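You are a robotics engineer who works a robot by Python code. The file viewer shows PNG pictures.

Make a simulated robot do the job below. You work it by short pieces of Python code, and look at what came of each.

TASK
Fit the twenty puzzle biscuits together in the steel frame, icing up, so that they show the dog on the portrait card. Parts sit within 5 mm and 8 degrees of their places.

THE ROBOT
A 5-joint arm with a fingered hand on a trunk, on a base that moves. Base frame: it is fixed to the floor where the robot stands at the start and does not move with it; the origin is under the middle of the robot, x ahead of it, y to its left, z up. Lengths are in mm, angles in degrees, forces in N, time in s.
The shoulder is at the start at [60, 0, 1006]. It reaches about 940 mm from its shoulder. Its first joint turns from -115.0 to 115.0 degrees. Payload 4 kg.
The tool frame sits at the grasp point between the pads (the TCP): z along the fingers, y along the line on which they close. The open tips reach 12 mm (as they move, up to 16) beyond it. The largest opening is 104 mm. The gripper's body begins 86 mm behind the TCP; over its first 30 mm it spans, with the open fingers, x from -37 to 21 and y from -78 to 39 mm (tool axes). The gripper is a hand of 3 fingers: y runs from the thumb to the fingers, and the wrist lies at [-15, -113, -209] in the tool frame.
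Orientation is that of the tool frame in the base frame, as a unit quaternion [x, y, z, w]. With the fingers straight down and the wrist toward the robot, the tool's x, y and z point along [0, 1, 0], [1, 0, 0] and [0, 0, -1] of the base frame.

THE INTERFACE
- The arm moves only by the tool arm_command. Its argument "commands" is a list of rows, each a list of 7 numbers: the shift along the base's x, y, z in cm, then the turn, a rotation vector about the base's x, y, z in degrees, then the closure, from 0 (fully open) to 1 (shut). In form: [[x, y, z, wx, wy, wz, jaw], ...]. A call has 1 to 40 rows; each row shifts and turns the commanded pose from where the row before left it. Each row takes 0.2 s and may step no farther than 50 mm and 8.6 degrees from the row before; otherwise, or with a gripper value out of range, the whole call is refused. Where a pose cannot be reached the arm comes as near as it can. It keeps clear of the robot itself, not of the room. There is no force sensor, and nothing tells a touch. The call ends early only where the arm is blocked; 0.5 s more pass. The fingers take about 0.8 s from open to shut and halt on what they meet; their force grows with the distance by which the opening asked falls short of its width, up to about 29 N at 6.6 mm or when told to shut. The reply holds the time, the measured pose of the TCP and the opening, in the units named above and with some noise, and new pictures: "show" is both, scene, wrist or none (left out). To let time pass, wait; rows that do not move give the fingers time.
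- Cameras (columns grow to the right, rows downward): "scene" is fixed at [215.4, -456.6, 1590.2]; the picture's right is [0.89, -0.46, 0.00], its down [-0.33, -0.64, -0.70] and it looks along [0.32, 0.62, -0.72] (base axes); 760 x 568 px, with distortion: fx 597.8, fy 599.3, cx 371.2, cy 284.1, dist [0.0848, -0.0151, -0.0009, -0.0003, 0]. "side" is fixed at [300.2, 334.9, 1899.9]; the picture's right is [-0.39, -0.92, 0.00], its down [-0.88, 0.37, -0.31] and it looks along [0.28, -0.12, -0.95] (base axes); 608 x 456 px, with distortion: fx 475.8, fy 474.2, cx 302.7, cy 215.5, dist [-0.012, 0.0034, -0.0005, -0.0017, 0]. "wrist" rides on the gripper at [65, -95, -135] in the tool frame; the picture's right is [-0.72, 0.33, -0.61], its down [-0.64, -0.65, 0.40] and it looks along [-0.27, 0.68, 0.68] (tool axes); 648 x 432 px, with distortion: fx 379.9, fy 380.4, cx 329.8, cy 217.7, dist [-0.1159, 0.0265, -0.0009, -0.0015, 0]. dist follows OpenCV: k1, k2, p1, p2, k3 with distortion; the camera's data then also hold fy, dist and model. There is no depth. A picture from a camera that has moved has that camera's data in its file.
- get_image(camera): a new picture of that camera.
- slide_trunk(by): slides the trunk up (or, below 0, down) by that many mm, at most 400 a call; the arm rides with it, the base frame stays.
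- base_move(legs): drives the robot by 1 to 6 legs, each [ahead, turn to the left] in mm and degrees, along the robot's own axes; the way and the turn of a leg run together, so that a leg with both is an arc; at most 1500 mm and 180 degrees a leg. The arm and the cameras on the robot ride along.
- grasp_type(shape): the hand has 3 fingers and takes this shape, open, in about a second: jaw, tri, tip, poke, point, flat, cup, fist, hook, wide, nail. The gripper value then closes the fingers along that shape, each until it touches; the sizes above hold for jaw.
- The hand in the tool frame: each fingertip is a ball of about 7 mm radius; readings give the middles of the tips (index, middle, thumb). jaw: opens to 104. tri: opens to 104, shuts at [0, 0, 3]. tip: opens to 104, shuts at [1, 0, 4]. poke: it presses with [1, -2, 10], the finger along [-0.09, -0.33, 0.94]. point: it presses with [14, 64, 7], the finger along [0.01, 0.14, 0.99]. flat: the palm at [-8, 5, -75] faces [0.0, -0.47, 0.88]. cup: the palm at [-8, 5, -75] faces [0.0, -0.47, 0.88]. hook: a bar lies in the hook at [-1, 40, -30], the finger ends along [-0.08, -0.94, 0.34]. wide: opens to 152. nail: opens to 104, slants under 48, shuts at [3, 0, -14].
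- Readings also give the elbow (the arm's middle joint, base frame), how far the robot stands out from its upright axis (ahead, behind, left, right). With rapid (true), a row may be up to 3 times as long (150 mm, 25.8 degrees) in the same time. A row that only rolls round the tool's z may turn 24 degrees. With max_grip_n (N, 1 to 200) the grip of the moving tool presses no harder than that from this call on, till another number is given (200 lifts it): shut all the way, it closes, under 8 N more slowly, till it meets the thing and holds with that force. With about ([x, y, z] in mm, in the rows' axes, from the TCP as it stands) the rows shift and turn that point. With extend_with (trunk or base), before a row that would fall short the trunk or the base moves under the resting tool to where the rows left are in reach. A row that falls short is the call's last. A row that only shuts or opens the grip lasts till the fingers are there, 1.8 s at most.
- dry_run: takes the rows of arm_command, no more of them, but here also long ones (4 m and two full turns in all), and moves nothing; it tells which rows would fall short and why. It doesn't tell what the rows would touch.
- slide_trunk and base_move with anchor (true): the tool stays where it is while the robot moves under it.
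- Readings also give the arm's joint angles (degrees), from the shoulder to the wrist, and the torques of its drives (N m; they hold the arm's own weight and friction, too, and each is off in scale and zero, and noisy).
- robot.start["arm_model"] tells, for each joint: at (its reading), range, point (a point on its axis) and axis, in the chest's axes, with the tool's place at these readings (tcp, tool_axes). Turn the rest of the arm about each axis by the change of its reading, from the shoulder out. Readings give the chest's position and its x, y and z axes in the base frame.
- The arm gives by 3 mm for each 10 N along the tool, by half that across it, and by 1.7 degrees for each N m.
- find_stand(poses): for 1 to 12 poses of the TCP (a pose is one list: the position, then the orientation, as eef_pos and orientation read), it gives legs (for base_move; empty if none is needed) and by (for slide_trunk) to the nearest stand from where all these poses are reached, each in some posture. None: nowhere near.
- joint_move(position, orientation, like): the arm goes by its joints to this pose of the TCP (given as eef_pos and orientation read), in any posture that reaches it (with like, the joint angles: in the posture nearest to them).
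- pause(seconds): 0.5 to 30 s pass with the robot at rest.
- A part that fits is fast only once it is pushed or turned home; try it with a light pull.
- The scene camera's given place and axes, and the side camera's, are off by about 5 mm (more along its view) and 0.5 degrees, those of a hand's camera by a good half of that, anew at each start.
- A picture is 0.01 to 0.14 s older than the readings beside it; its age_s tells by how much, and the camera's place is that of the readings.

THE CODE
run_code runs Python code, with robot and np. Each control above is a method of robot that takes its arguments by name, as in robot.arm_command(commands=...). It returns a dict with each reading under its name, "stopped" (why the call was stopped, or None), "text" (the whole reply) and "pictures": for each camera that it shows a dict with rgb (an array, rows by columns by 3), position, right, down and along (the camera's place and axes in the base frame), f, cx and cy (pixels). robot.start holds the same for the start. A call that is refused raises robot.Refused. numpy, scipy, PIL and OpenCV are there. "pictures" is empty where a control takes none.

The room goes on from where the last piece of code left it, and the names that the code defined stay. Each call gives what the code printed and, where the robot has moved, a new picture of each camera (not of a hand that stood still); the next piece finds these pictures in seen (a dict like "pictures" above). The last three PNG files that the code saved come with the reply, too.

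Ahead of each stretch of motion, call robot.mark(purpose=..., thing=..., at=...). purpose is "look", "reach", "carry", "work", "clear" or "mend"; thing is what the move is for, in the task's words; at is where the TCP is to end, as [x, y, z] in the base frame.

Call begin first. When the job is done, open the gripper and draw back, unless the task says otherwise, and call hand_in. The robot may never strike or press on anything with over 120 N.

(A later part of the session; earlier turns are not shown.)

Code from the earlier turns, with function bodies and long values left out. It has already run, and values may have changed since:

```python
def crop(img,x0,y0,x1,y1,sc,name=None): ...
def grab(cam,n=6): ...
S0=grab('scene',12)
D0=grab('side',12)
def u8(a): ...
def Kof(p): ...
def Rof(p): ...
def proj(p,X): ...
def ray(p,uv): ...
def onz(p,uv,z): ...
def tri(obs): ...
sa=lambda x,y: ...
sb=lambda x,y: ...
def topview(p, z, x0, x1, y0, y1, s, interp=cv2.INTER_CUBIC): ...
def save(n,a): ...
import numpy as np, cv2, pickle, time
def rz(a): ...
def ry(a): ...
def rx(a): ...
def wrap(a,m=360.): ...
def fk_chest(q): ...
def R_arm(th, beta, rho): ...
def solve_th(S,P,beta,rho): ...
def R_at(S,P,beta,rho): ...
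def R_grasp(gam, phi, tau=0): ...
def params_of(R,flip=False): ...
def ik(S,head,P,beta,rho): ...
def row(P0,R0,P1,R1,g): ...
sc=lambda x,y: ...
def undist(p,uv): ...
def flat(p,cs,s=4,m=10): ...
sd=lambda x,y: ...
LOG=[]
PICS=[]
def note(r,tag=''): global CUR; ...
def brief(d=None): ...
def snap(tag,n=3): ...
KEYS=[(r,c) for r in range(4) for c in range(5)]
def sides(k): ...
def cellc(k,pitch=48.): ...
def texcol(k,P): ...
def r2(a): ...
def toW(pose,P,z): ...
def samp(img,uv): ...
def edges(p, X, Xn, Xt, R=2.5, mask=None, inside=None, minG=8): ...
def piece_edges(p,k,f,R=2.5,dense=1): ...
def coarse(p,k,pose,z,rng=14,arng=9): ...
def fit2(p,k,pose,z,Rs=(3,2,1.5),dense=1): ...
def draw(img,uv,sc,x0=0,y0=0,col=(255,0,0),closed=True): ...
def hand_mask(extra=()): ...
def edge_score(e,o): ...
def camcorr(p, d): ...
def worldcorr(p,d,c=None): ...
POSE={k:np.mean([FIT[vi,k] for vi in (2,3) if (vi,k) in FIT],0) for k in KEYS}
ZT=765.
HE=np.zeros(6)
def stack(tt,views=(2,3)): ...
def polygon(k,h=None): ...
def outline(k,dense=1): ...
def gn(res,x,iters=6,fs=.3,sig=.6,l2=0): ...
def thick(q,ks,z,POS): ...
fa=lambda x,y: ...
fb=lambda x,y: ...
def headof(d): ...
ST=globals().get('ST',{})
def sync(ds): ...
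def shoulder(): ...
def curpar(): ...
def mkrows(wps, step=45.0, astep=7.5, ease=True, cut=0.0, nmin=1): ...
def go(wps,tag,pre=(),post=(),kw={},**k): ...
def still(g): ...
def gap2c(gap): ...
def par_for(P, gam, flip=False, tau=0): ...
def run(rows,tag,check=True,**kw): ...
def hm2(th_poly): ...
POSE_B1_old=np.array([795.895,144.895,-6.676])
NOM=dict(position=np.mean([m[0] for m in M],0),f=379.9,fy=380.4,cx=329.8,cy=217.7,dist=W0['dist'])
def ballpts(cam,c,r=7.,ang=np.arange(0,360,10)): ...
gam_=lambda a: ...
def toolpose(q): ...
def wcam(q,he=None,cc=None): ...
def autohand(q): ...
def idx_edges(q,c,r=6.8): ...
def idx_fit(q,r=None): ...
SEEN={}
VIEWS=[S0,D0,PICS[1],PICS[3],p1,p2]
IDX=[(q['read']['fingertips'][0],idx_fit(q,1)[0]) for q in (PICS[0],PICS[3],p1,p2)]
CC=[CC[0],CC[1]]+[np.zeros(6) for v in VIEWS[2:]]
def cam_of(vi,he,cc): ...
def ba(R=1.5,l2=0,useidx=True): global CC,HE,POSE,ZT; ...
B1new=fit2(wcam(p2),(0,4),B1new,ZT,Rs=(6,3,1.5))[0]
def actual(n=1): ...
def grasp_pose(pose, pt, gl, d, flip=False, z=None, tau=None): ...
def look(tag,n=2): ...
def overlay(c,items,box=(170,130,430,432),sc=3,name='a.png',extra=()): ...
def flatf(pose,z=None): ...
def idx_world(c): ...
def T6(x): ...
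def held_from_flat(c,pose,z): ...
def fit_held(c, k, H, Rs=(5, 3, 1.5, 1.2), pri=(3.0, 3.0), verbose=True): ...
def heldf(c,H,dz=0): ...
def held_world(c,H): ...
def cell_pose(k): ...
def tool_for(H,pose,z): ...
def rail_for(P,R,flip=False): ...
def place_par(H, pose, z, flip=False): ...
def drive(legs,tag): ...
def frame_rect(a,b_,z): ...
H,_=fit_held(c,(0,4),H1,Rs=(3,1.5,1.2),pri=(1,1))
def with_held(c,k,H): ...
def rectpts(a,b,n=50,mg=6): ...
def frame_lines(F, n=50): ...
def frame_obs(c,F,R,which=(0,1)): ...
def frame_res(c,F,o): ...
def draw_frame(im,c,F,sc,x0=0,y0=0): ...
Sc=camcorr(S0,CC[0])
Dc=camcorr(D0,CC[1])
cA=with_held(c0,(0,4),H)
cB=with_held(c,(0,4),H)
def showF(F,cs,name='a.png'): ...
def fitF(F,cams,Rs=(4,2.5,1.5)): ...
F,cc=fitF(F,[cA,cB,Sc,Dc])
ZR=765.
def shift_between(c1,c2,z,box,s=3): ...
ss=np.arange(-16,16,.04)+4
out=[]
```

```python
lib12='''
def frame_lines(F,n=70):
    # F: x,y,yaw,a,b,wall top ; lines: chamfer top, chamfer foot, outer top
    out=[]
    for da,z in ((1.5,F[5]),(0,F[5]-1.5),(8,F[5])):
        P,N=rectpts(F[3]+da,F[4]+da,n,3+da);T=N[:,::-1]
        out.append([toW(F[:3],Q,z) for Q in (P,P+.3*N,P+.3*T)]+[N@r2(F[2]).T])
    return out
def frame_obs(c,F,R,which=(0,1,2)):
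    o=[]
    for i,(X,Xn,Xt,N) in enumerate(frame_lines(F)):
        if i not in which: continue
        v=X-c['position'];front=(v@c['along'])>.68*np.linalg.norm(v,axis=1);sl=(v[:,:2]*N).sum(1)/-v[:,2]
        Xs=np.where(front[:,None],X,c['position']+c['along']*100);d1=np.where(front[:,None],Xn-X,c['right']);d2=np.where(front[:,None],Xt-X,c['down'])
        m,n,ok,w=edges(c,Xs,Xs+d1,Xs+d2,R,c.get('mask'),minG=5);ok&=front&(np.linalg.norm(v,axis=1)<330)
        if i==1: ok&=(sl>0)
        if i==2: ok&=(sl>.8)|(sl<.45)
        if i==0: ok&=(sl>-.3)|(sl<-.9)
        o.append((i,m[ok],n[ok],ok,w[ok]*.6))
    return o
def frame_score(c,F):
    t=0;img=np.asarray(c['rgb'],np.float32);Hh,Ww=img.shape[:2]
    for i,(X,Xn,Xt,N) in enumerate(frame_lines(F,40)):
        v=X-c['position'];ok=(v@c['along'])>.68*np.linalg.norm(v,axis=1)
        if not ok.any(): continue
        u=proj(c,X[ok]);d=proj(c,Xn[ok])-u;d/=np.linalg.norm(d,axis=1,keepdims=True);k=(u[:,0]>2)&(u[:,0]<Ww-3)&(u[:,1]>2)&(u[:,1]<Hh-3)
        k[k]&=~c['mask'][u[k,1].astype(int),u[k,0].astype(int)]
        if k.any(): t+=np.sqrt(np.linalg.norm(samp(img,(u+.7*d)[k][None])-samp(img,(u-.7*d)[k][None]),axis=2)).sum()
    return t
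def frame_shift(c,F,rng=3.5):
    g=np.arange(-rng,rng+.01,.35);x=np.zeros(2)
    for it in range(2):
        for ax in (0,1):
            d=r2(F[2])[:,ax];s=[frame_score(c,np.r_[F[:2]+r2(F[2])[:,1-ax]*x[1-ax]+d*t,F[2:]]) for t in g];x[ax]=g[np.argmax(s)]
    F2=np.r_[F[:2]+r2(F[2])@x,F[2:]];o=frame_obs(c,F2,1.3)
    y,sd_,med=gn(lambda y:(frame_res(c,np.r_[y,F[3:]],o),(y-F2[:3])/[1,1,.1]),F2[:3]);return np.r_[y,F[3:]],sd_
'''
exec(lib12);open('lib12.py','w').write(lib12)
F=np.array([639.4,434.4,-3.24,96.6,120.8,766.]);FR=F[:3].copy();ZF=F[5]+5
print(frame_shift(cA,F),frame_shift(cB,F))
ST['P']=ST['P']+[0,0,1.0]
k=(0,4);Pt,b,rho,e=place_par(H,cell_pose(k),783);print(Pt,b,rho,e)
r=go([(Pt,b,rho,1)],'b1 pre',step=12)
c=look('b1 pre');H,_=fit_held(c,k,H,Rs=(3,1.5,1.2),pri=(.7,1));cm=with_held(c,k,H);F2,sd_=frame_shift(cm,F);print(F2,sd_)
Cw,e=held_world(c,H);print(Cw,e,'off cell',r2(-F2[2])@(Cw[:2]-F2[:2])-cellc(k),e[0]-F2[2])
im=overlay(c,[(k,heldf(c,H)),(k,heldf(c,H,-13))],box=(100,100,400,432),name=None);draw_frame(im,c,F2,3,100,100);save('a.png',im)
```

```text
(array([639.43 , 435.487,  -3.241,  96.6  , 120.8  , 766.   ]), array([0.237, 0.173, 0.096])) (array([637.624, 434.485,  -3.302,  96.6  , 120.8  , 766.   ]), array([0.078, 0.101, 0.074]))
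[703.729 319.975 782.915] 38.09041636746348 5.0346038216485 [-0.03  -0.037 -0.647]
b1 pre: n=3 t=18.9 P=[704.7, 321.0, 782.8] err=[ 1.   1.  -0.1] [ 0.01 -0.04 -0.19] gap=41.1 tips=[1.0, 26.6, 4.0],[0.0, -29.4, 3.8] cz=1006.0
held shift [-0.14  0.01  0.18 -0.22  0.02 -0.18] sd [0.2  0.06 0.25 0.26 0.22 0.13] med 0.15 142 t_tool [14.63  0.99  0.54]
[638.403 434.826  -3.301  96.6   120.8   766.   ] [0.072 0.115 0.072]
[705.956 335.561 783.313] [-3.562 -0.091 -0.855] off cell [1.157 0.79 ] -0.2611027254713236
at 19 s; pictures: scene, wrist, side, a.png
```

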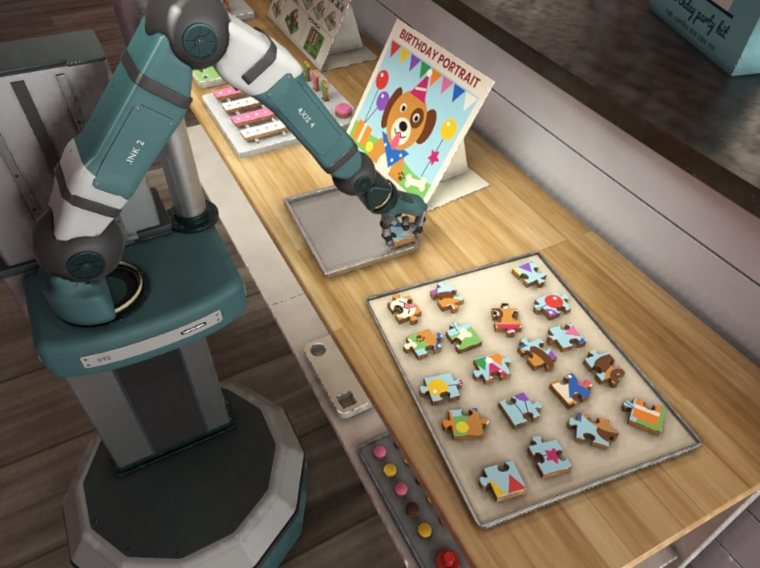

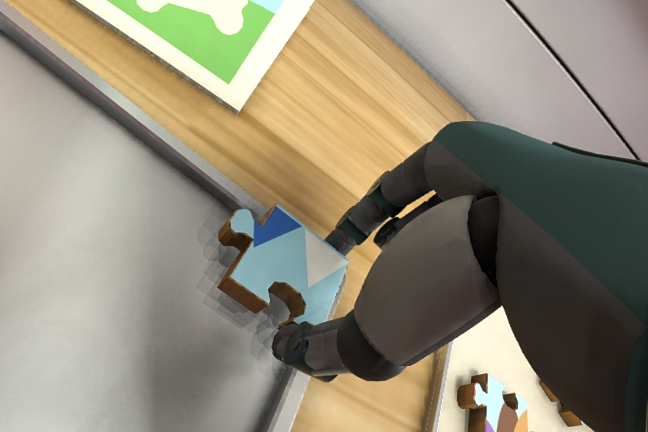

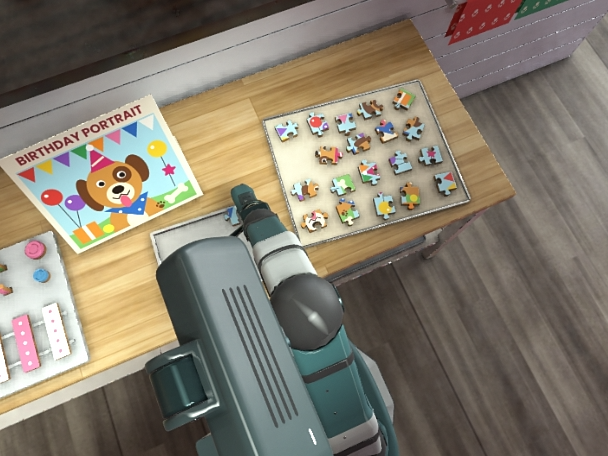

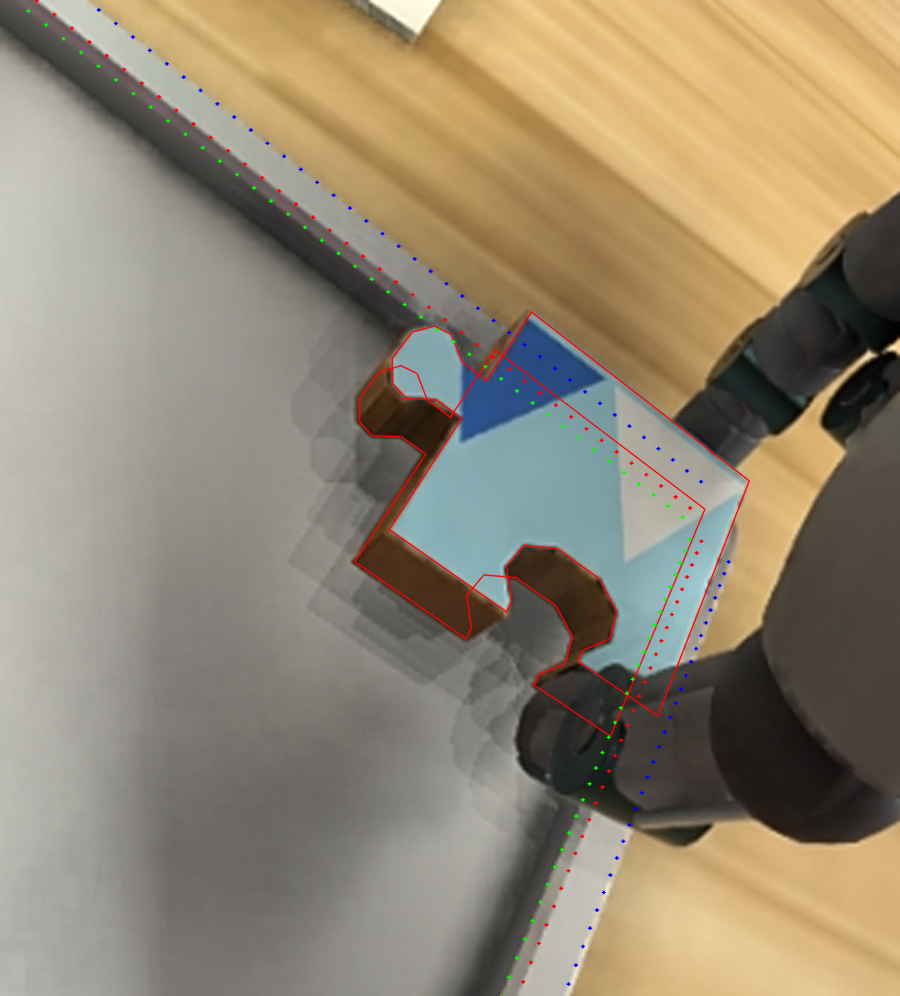

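```python
d=r2(F2[2])@np.array([-1.16,-.79]);r=go([(ST['P']+[d[0],d[1],-7],b,rho,1)],'b1 in',step=5)
c=look('b1 in');H,_=fit_held(c,k,H,Rs=(3,1.5,1.2),pri=(.7,1));cm=with_held(c,k,H);F2,sd_=frame_shift(cm,F);print(F2,sd_)
Cw,e=held_world(c,H);print(Cw,e,'off cell',r2(-F2[2])@(Cw[:2]-F2[:2])-cellc(k),e[0]-F2[2]);cin=c
im=overlay(c,[(k,heldf(c,H))],box=(170,150,380,400),sc=4,name=None);draw_frame(im,c,F2,4,170,150);save('a.png',im)
```

```text
b1 in: n=3 t=19.7 P=[703.9, 319.3, 777.9] err=[1.4 0.  2. ] [-0.01 -0.53  0.  ] gap=40.9 tips=[0.7, 25.7, 3.5],[0.0, -29.4, 3.8] cz=1006.1
held shift [-0.07  0.    0.02 -0.11  0.1   0.01] sd [0.2  0.06 0.25 0.27 0.22 0.13] med 0.16 141 t_tool [14.63  0.92  0.52]
[638.803 434.343  -3.344  96.6   120.8   766.   ] [0.073 0.118 0.071]
[705.641 334.281 778.657] [-3.626 -0.391 -0.966] off cell [0.56  0.007] -0.28205867071608326
at 20 s; pictures: scene, wrist, side, a.png
```

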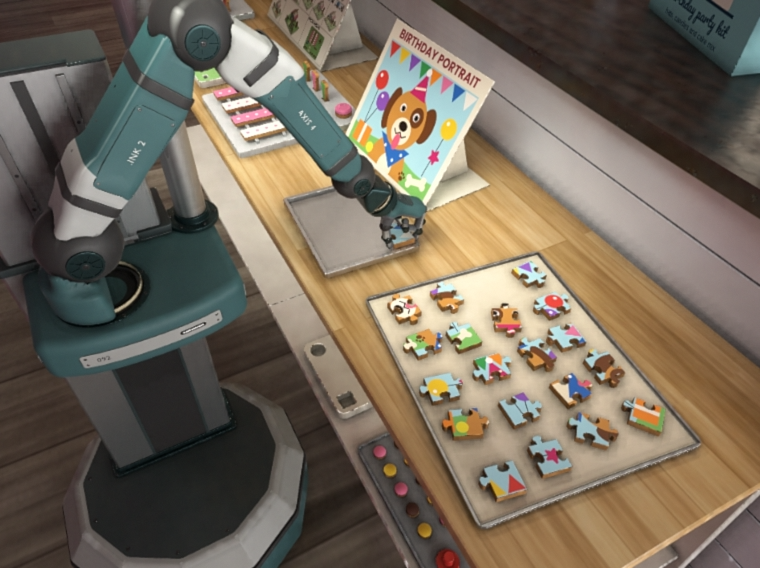

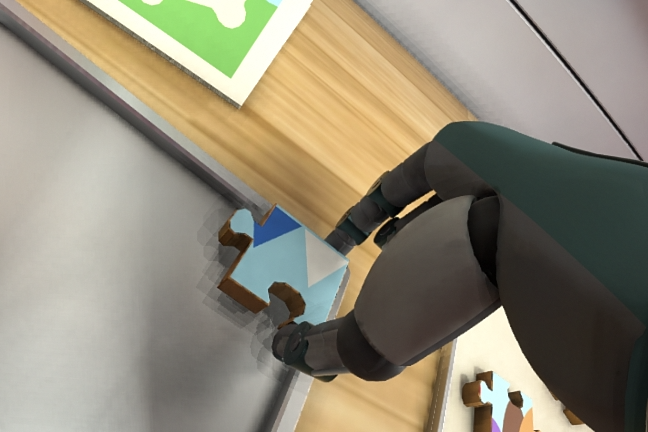

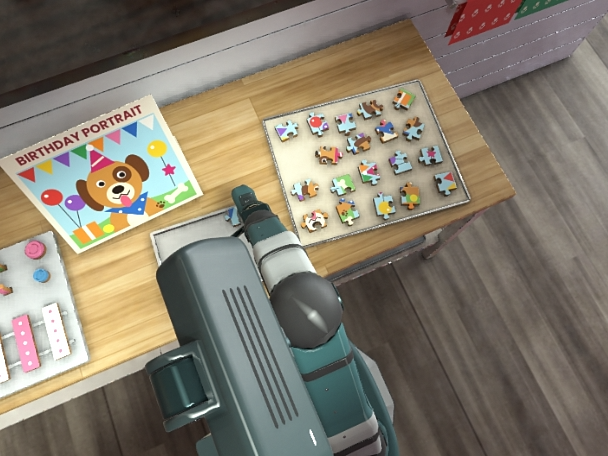

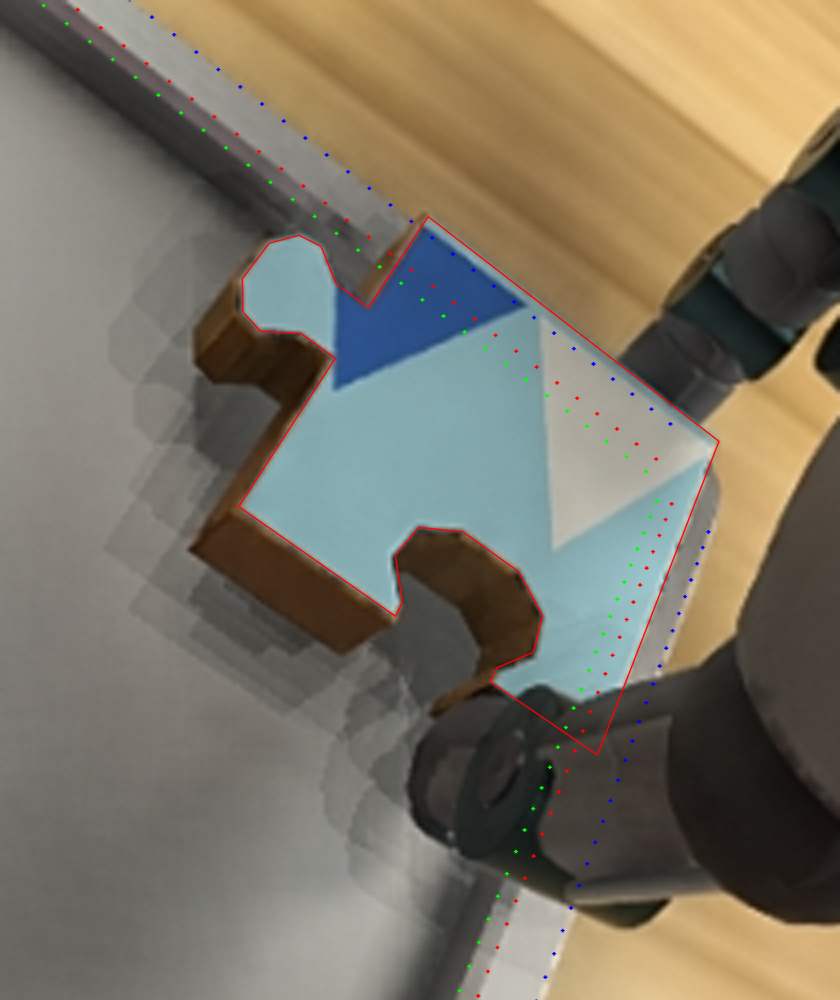

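```python
for d in LOG[-9:]: print(d['tag'],d['joint angles'],d['joint torques'])
for zw in (766,767,768,769):
    Fz=F.copy();Fz[5]=zw;F2,_=frame_shift(cm,Fz);FA,_=frame_shift(cA,Fz);print(zw,F2[:3],FA[:3],r2(-F2[2])@(Cw[:2]-F2[:2])-cellc(k))
```

```text
b1 hover [-87.2, 41.8, 0.0, 93.9, 0.0, 7.3, 4.6] [-0.46, -18.62, 0.31, -6.0, 0.12, -0.8, 0.05]
b1 low [-86.4, 46.2, 0.0, 88.8, 0.0, 6.7, 3.6] [-0.1, -19.15, 0.13, -6.12, 0.08, -0.72, 0.05]
b1 down [-86.4, 48.0, 0.0, 88.8, 0.0, 5.0, 3.6] [-0.15, -19.48, 0.06, -6.32, 0.07, -0.71, 0.07]
b1 shut [-86.4, 48.2, 0.0, 88.2, 0.0, 5.3, 3.6] [-0.16, -19.13, 0.39, -5.91, 0.07, -0.78, 0.03]
b1 lift [-86.3, 45.0, 0.0, 88.3, 0.0, 8.4, 3.6] [-0.04, -19.42, 0.28, -6.75, 0.13, -0.68, 0.05]
b1 back [-90.0, 30.1, 0.0, 115.8, 0.0, -4.4, 3.6] [-0.56, -14.78, 0.07, -5.63, 0.08, -0.71, 0.09]
b1 over [-90.0, 30.3, 0.0, 115.6, 0.0, -4.1, 3.7] [-1.07, -15.47, 0.16, -5.55, 0.09, -0.76, 0.09]
b1 pre [-90.2, 32.7, 0.0, 115.7, 0.0, -6.5, 5.0] [-0.04, -15.78, 0.17, -4.79, 0.1, -0.84, 0.05]
b1 in [-90.1, 33.3, 0.0, 115.9, 0.0, -7.7, 5.0] [1.0, -11.87, 0.14, -2.41, 0.09, 0.23, -0.08]
766 [638.803 434.343  -3.344] [639.43  435.487  -3.241] [0.56  0.007]
767 [637.969 434.85   -3.341] [638.707 435.041  -3.242] [ 1.418 -0.454]
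768 [637.134 435.36   -3.335] [637.986 434.586  -3.24 ] [ 2.271 -0.922]
769 [636.312 435.872  -3.336] [637.275 434.142  -3.241] [ 3.122 -1.385]
at 20 s; pictures: none, as the robot has not moved
```

```python
d=r2(F2[2])@np.array([-.9,.5]);r=go([(ST['P']+[d[0],d[1],2.0],b,rho,1)],'b1 ease',step=5)
c=look('b1 ease');print(CUR['joint torques']);H,_=fit_held(c,k,H,Rs=(3,1.5,1.2),pri=(.7,1));cm=with_held(c,k,H);F[5]=767.3;F2,sd_=frame_shift(cm,F)
Cw,e=held_world(c,H);print(Cw,e,'off cell',r2(-F2[2])@(Cw[:2]-F2[:2])-cellc(k),e[0]-F2[2]);cin=c
robot.mark(purpose='clear',thing='puzzle biscuit (top right corner)',at=(ST['P']+[0,0,35]).tolist())
r=run([still(gap2c(58))],'b1 open');c1=look('b1 open')
r=go([(ST['P']+[0,0,35],b,rho,gap2c(58))],'b1 up',step=25);c2=look('b1 up')
ims=[]
for c_ in (c1,c2):
    F2,_=frame_shift(c_,F);sc_,ps=coarse(c_,k,cell_pose(k),772,rng=6,arng=6);ps=fit2(c_,k,ps,772,Rs=(4,2,1.5),dense=2)[0];Hx,_=fit_held(c_,k,held_from_flat(c_,ps,772),Rs=(2,1.5),pri=(3,.1));Cw,e=held_world(c_,Hx)
    print(F2[:3],Cw,e,'off cell',r2(-F2[2])@(ps[:2]-F2[:2])-cellc(k),ps[2]-F2[2])
    im=overlay(c_,[(k,flatf(ps,772))],box=(150,150,380,420),sc=3,name=None);draw_frame(im,c_,F2,3,150,150);ims.append(im)
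save('a.png',np.hstack(ims))
```

```text
b1 ease: n=1 t=20.3 P=[701.4, 319.3, 778.7] err=[-0.3 -0.5  0.8] [-0.07 -0.12  0.  ] gap=40.3 tips=[-0.1, 27.5, 3.5],[1.0, -29.1, 2.8] cz=1005.9
[0.5, -14.76, 0.08, -4.74, 0.13, -0.31, 0.02]
held shift [ 0.58 -0.03  0.03  0.13  0.29 -1.25] sd [0.19 0.06 0.24 0.25 0.21 0.13] med 0.16 141 t_tool [14.61  1.5   0.5 ]
[704.04  334.926 779.233] [-4.801  0.176 -0.868] off cell [ 0.755 -0.126] -1.492737553627387
b1 open: n=1 t=21.5 P=[702.0, 320.4, 777.6] err=[ 0.3  0.6 -0.3] [ 0.01 -0.04  0.17] gap=60.4 tips=[-0.4, 36.9, 4.4],[-0.4, -36.5, 2.8] cz=1006.0
b1 up: n=3 t=22.6 P=[701.6, 320.6, 813.8] err=[-0.1  0.8  0.9] [ 0.01 -0.04  0.2 ] gap=59.9 tips=[-0.5, 36.2, 3.7],[-0.4, -36.5, 2.8] cz=1006.0
held shift [ 0.76 -0.31 -1.25 -0.03  0.07 -0.1 ] sd [0.12 0.05 0.17 0.09 0.09 0.07] med 0.19 167 t_tool [14.36  0.41  7.53]
[637.238 435.315  -3.257] [703.404 335.02  770.746] [-3.446  0.069 -0.032] off cell [-0.999 -0.061] -0.09143552197256444
held shift [ 0.09 -0.04 -0.15 -0.    0.05  0.  ] sd [0.13 0.06 0.22 0.09 0.09 0.08] med 0.14 167 t_tool [12.15  0.4  42.34]
[638.392 434.42   -3.332] [703.374 334.701 771.848] [-3.809  0.047 -0.004] off cell [-1.424  0.263] -0.47812260931362704
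at 23 s; pictures: scene, wrist, side, a.png
```

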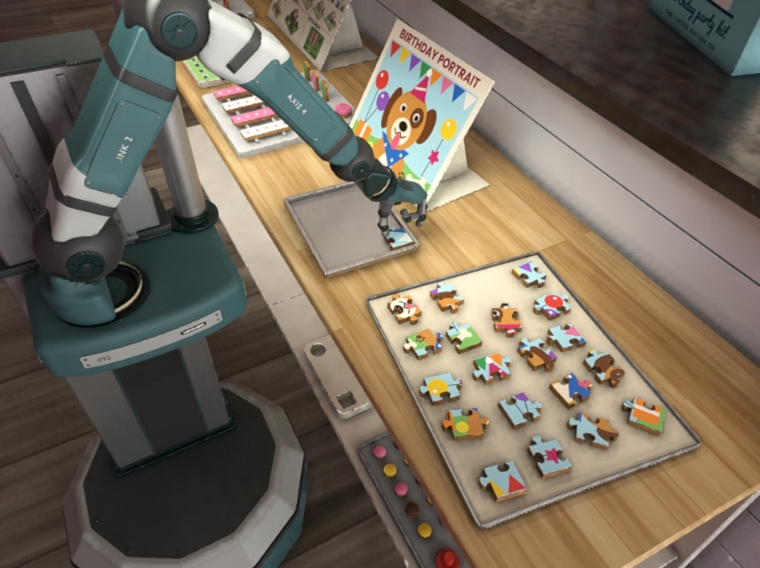

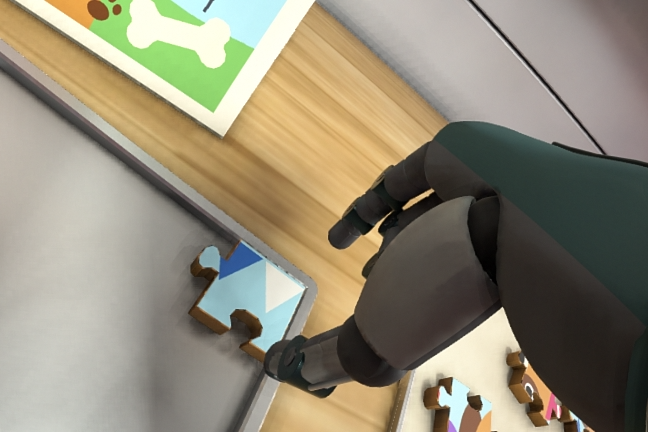

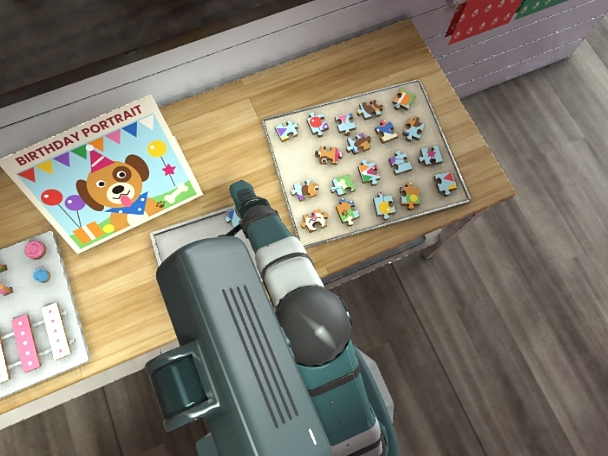

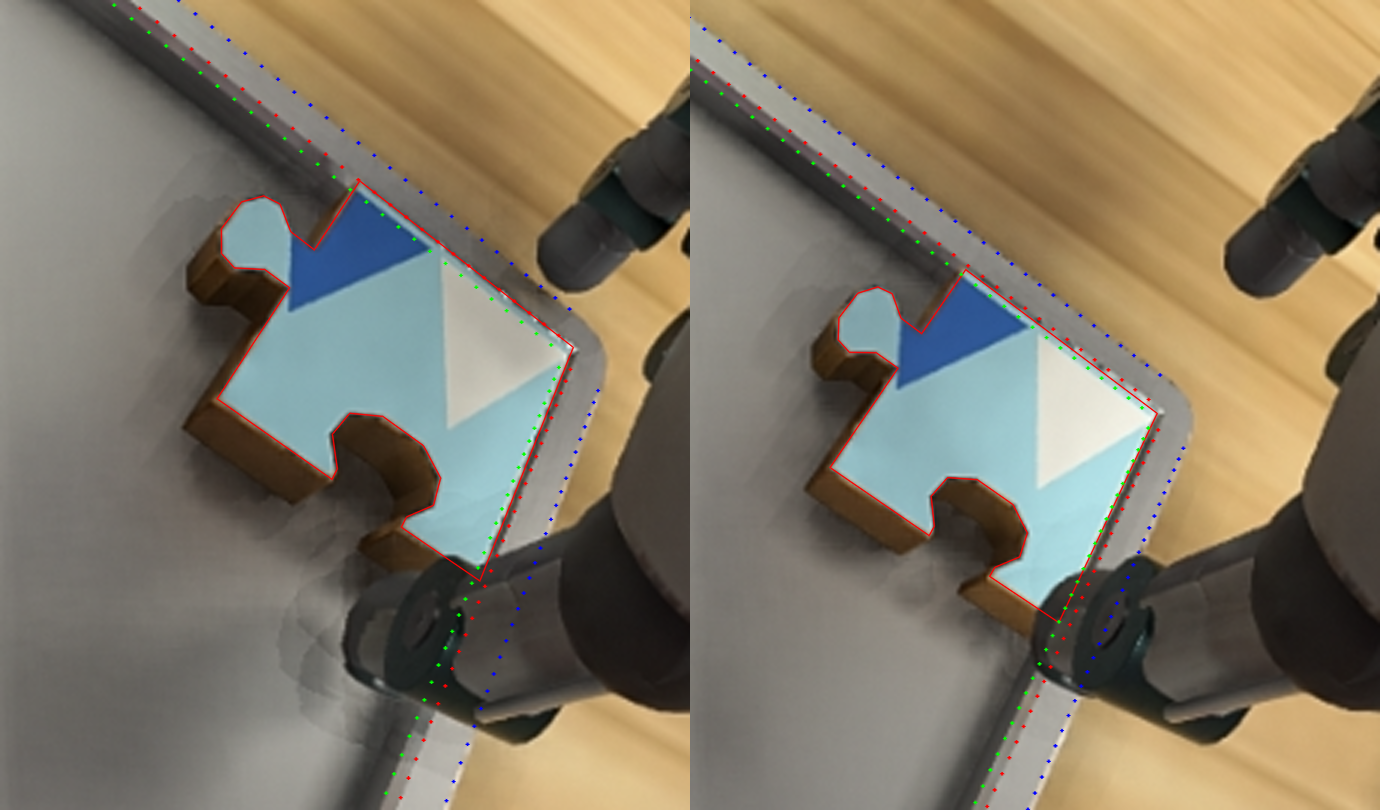

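```python
lib13='''
def big_ba(views,inst,Rs=(3,1.5),hez=(-4.2,.35),verbose=True):
    # views: dicts with 'obs' (instance names), 'frame' flag; inst: name -> [k,pose,level]
    global HE,ZT,ZF,F
    names=list(inst);ix={n:14+3*i for i,n in enumerate(names)};o0=14+3*len(names)
    x=np.r_[HE,ZT,ZF,F,np.concatenate([inst[n][1] for n in names]),np.concatenate([v.get('cc',np.zeros(6)) for v in views])]
    cam=lambda v,x,j:(camcorr(v,x[o0+6*j:o0+6*j+6]) if v['f']>400 else wcam(v,x[:6],x[o0+6*j:o0+6*j+6]))
    for R in Rs:
        OB=[]
        for j,v in enumerate(views):
            c=cam(v,x,j);ob=[]
            for n in v['obs']:
                k,_,lv=inst[n];m,nn,ok,w=piece_edges(c,k,lambda Q:toW(x[ix[n]:ix[n]+3],Q,x[6+lv]),R if v['f']<400 else min(R,1.5))
                if ok.sum()>8: ob.append((n,outline(k)[0][ok],m[ok],nn[ok],w[ok]*(.4 if v['f']>400 else 1)))
            OB.append((ob,frame_obs(c,x[8:14],min(R,2)) if v.get('frame') else None))
        def vres(j,x):
            c=cam(views[j],x,j);ob,fo=OB[j];out=[np.zeros(0)]
            if ob: out.append(((proj(c,np.vstack([toW(x[ix[o[0]]:ix[o[0]]+3],o[1],x[6+inst[o[0]][2]]) for o in ob]))-np.vstack([o[2] for o in ob]))*np.vstack([o[3] for o in ob])).sum(1)*np.concatenate([o[4] for o in ob]))
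            if fo is not None: out.append(frame_res(c,x[8:14],fo))
            return np.concatenate(out)
        def pres(x):
            c=camcorr(NOM,x[:6])
            return np.concatenate([x[:6]/np.r_[3,3,5,.3,.3,.3],[(x[2]-hez[0])/hez[1],(x[11]-96.7)/.4,(x[12]-x[11]-24)/.05,(x[7]-x[13]-5.1)/.4]]+[(proj(c,np.array(a,float))-u)/1.5 for a,u in IDX]+[x[o0+6*j:o0+6*j+6]/(np.r_[4,4,6,.4,.4,.4] if v['f']>400 else np.r_[.55,.55,.55,.05,.05,.05]) for j,v in enumerate(views)])
        for it in range(3):
            Hs=np.eye(len(x))*1e-3;g=np.zeros(len(x));meds=[]
            for j,v in enumerate(views):
                r_=vres(j,x)
                if len(r_)==0: continue
                cols=list(range(14))+[ix[o[0]]+a for o in OB[j][0] for a in range(3)]+list(range(o0+6*j,o0+6*j+6));J=[]
                for i in cols: y=x.copy();y[i]+=1e-3;J.append((vres(j,y)-r_)/1e-3)
                w=1/np.sqrt(1+(r_/(R/4.5))**2)/.7;A=np.array(J).T*w[:,None];Hs[np.ix_(cols,cols)]+=A.T@A;g[cols]+=A.T@(r_*w);meds.append(np.median(np.abs(r_)))
            p_=pres(x);J=np.zeros((len(p_),len(x)))
            for i in list(range(14))+list(range(o0,len(x))): y=x.copy();y[i]+=1e-3;J[:,i]=(pres(y)-p_)/1e-3
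            Hs+=J.T@J;g+=J.T@p_;x=x-np.linalg.solve(Hs,g)
    HE=x[:6];ZT,ZF=x[6:8];F=x[8:14];FR[:]=F[:3]
    for n in names: inst[n][1]=x[ix[n]:ix[n]+3].copy()
    for j,v in enumerate(views): v['cc']=x[o0+6*j:o0+6*j+6].copy()
    sd=np.sqrt(np.diag(np.linalg.inv(Hs)))
    if verbose: print('HE',HE,'ZT',ZT,'ZF',ZF,'F',F,'\\nsd',sd[:14],'\\nmed',np.round(meds,2))
def cell_off(k,pose,Fx=None):
    Fx=F if Fx is None else Fx;return np.r_[r2(-Fx[2])@(pose[:2]-Fx[:2])-cellc(k),wrap(pose[2]-Fx[2])]
'''
exec(lib13);open('lib13.py','w').write(lib13)
byt={q['tag']:q for q in PICS}
INST={('t',k):[k,POSE[k].copy(),0] for k in KEYS};INST['t',(0,4)][1]=POSE_B1_old+[-1,0,0];INST['t',(0,1)][1]=np.array([881.3,135.07,88.8])
INST['t2',(0,4)]=[(0,4),B1new.copy(),0];INST['t2',(0,1)]=[(0,1),np.array([885.,135.3,92.9]),0];INST['f',(0,4)]=[(0,4),np.array([703.4,334.85,-3.6]),1]
S0['cc']=CC[0];D0['cc']=CC[1]
for vi in range(6): VIEWS[vi]['obs']=[('t',k) for k in SEEN[vi]]
byt['b1 hover']['obs'].append(('t2',(0,4)));byt['b1 low']['obs']=[('t2',(0,4)),('t',(0,1)),('t',(1,2)),('t',(0,3)),('t',(1,3))]
byt['b1 back']['obs']=[('t2',(0,1)),('t',(2,2)),('t',(3,4))]
for t_ in ('b1 over','b1 pre','b1 in','b1 open','b1 up'): byt[t_]['obs']=[('t',(1,1)),('t',(1,2))];byt[t_]['frame']=True
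byt['b1 back']['frame']=True
for t_ in ('b1 back','b1 over','b1 pre','b1 in'): byt[t_]['mask']=with_held(wcam(byt[t_]),(0,4),H)['mask']
for t_ in ('b1 open','b1 up'): byt[t_]['obs'].append(('f',(0,4)))
byt['b1 over']['cc']=np.array([.5,0,1.3,0,0,0])
BV=VIEWS+[byt[t_] for t_ in ('b1 low','b1 back','b1 over','b1 pre','b1 in','b1 open','b1 up')]
ZF=771.3;F=np.array([638.7,434.7,-3.3,96.7,120.7,766.3])
t=time.time();big_ba(BV,INST,Rs=(4,2.5,1.5));print(time.time()-t)
for v in BV: print(v.get('tag'),v['cc'])
print(cell_off((0,4),INST['f',(0,4)][1]))
Sc=camcorr(S0,S0['cc']);Dc=camcorr(D0,D0['cc'])
print('leg foot',onz(Dc,[[426,260],[433,256],[421,254]],0),'table corner',onz(Dc,[[516,194],[411,19]],751),'counter foot',onz(Dc,[[465,97],[560,68]],0))
save('a.png',np.hstack([crop(u8(D0['rgb']),380,150,530,300,5),crop(u8(PICS[1]['rgb']),100,282,400,432,5)[:, :1000]]))
```

```text
HE [ 0.095  3.644 -3.979  0.321 -0.297 -0.128] ZT 769.4701257077506 ZF 773.3590175530089 F [636.018 435.52   -3.254  96.7   120.7   768.429] 
sd [0.423 0.444 0.343 0.059 0.041 0.047 0.438 0.482 0.657 0.624 0.079 0.4   0.403 0.512] 
med [0.07 0.06 0.16 0.16 0.16 0.13 0.13 0.08 0.05 0.06 0.04 0.09 0.11]
4.944772720336914
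None [ 2.418 -1.47   0.179 -0.     0.403 -0.519]
None [ 0.48   0.341 -8.568  0.219  0.063 -0.121]
rail [-0.468 -0.631  0.622 -0.031  0.004 -0.005]
tip shape [-0.585 -0.653  0.191 -0.007  0.014 -0.006]
b1 way [-0.217 -0.112  0.029  0.004 -0.008  0.015]
b1 hover [ 0.036 -0.386  0.349 -0.007  0.007  0.008]
b1 low [ 0.216  0.685 -0.655  0.055 -0.009 -0.03 ]
b1 back [-0.177 -0.321 -0.619 -0.004  0.011 -0.021]
b1 over [ 0.601  0.557  0.791 -0.032 -0.01   0.018]
b1 pre [ 0.354 -0.125 -0.06   0.006  0.001  0.009]
b1 in [ 0.202  0.269 -0.191 -0.017  0.003  0.025]
b1 open [ 0.076  0.161  0.22   0.033 -0.007 -0.03 ]
b1 up [-0.058  0.556 -0.763  0.009 -0.002  0.03 ]
[-1.416  0.456 -0.332]
leg foot [[ 499.356 -302.385    0.   ]
 [ 503.131 -336.818    0.   ]
 [ 529.956 -295.043    0.   ]] table corner [[ 485.111 -350.266  751.   ]
 [1090.127 -350.619  751.   ]] counter foot [[ 1114.864  -826.028     0.   ]
 [ 1079.804 -1321.532     0.   ]]
at 23 s; pictures: a.png
```

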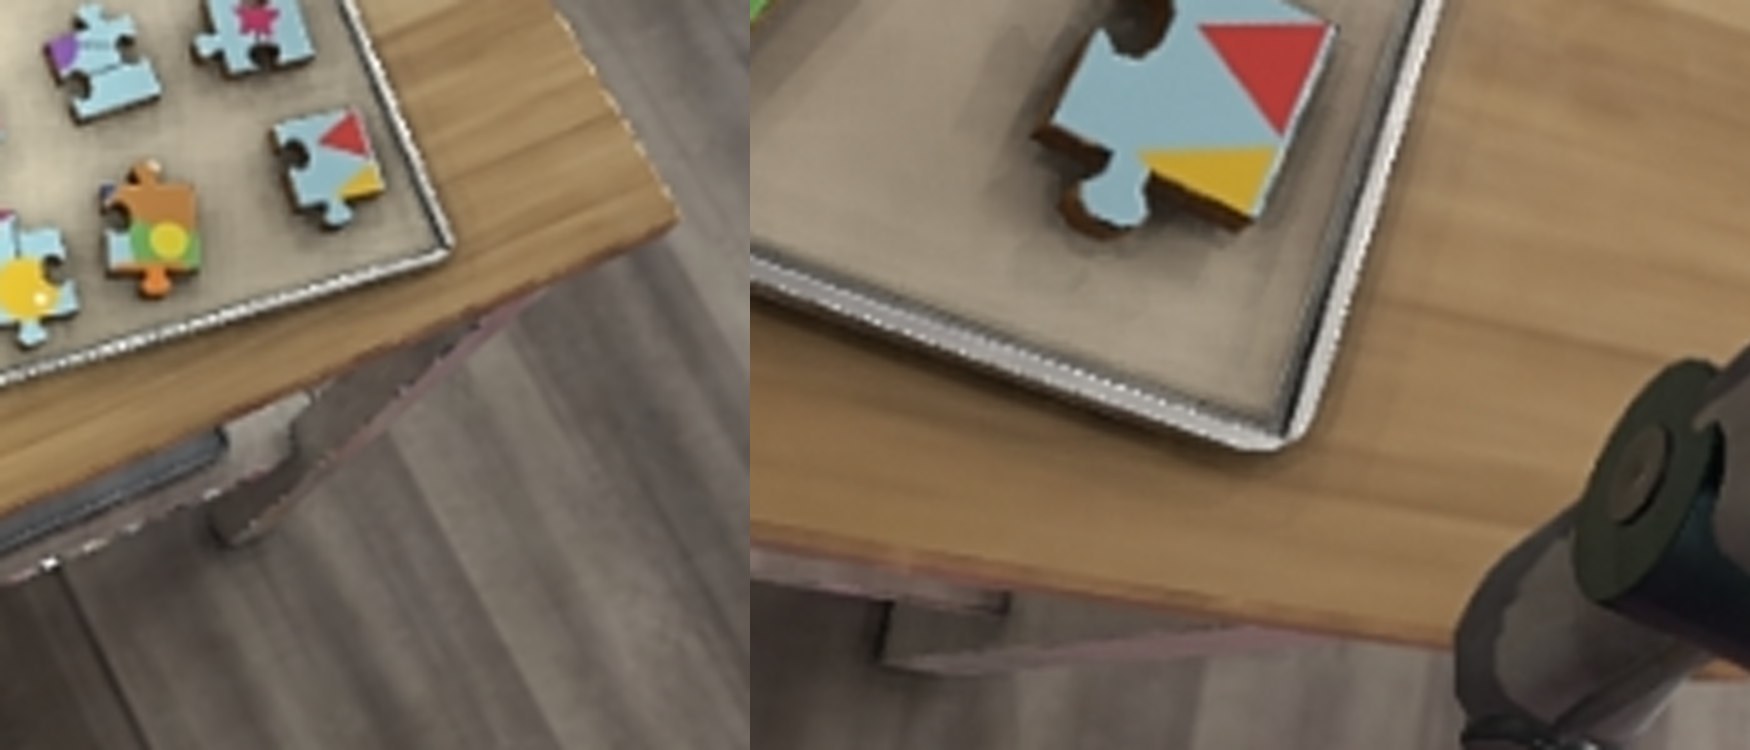

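```python
for k in KEYS: POSE[k]=INST['t',k][1].copy()
POSE[(0,1)]=INST['t2',(0,1)][1].copy();PLACED={(0,4):INST['f',(0,4)][1].copy()};del POSE[(0,4)]
S=shoulder();print(S,ST['head'])
for rad in (450,560,700):
  out=[]
  for az in (8,12,16,20):
    P=np.r_[S[:2]+rad*np.array([np.cos(np.radians(az)),np.sin(np.radians(az))]),800.]
    rows=mkrows([(P,38,0,.4)])[0];d=robot.dry_run(commands=rows);out.append((az,round(ik(S,ST['head'],P,38,0)[0],1),d['text'].split('\n')[0][:150]))
  print(rad,out)
```

```text
[ 152.331  303.484 1006.   ] -90.24064085899336
450 [(8, np.float64(-96.3), 'every row is in reach'), (12, np.float64(-100.3), 'every row is in reach'), (16, np.float64(-104.3), "would fall short: row 5 (row 5: the arm would meet the robot's body; short by 10.0 mm and 1.0 degrees; the last pose is in reach with the trunk moved "), (20, np.float64(-108.3), "would fall short: row 5, 6 (row 5: the arm would meet the robot's body; short by 33.0 mm and 4.0 degrees; the last pose is in reach with the trunk mov")]
560 [(8, np.float64(-96.7), 'every row is in reach'), (12, np.float64(-100.7), 'every row is in reach'), (16, np.float64(-104.7), "would fall short: row 4, 5 (row 4: the arm would meet the robot's body; short by 3.0 mm and 0.0 degrees; the last pose is in reach with the trunk move"), (20, np.float64(-108.7), "would fall short: row 4, 5, 6 (row 4: the arm would meet the robot's body; short by 5.0 mm and 1.0 degrees; the last pose is in reach with the trunk m")]
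700 [(8, np.float64(-97.0), 'every row is in reach'), (12, np.float64(-101.0), 'every row is in reach'), (16, np.float64(-105.0), 'every row is in reach'), (20, np.float64(-109.0), "would fall short: row 5, 6, 7 (row 5: the arm would meet the robot's body; short by 32.0 mm and 3.0 degrees; another posture of the arm reaches the la")]
at 23 s; pictures: scene, wrist, side
```

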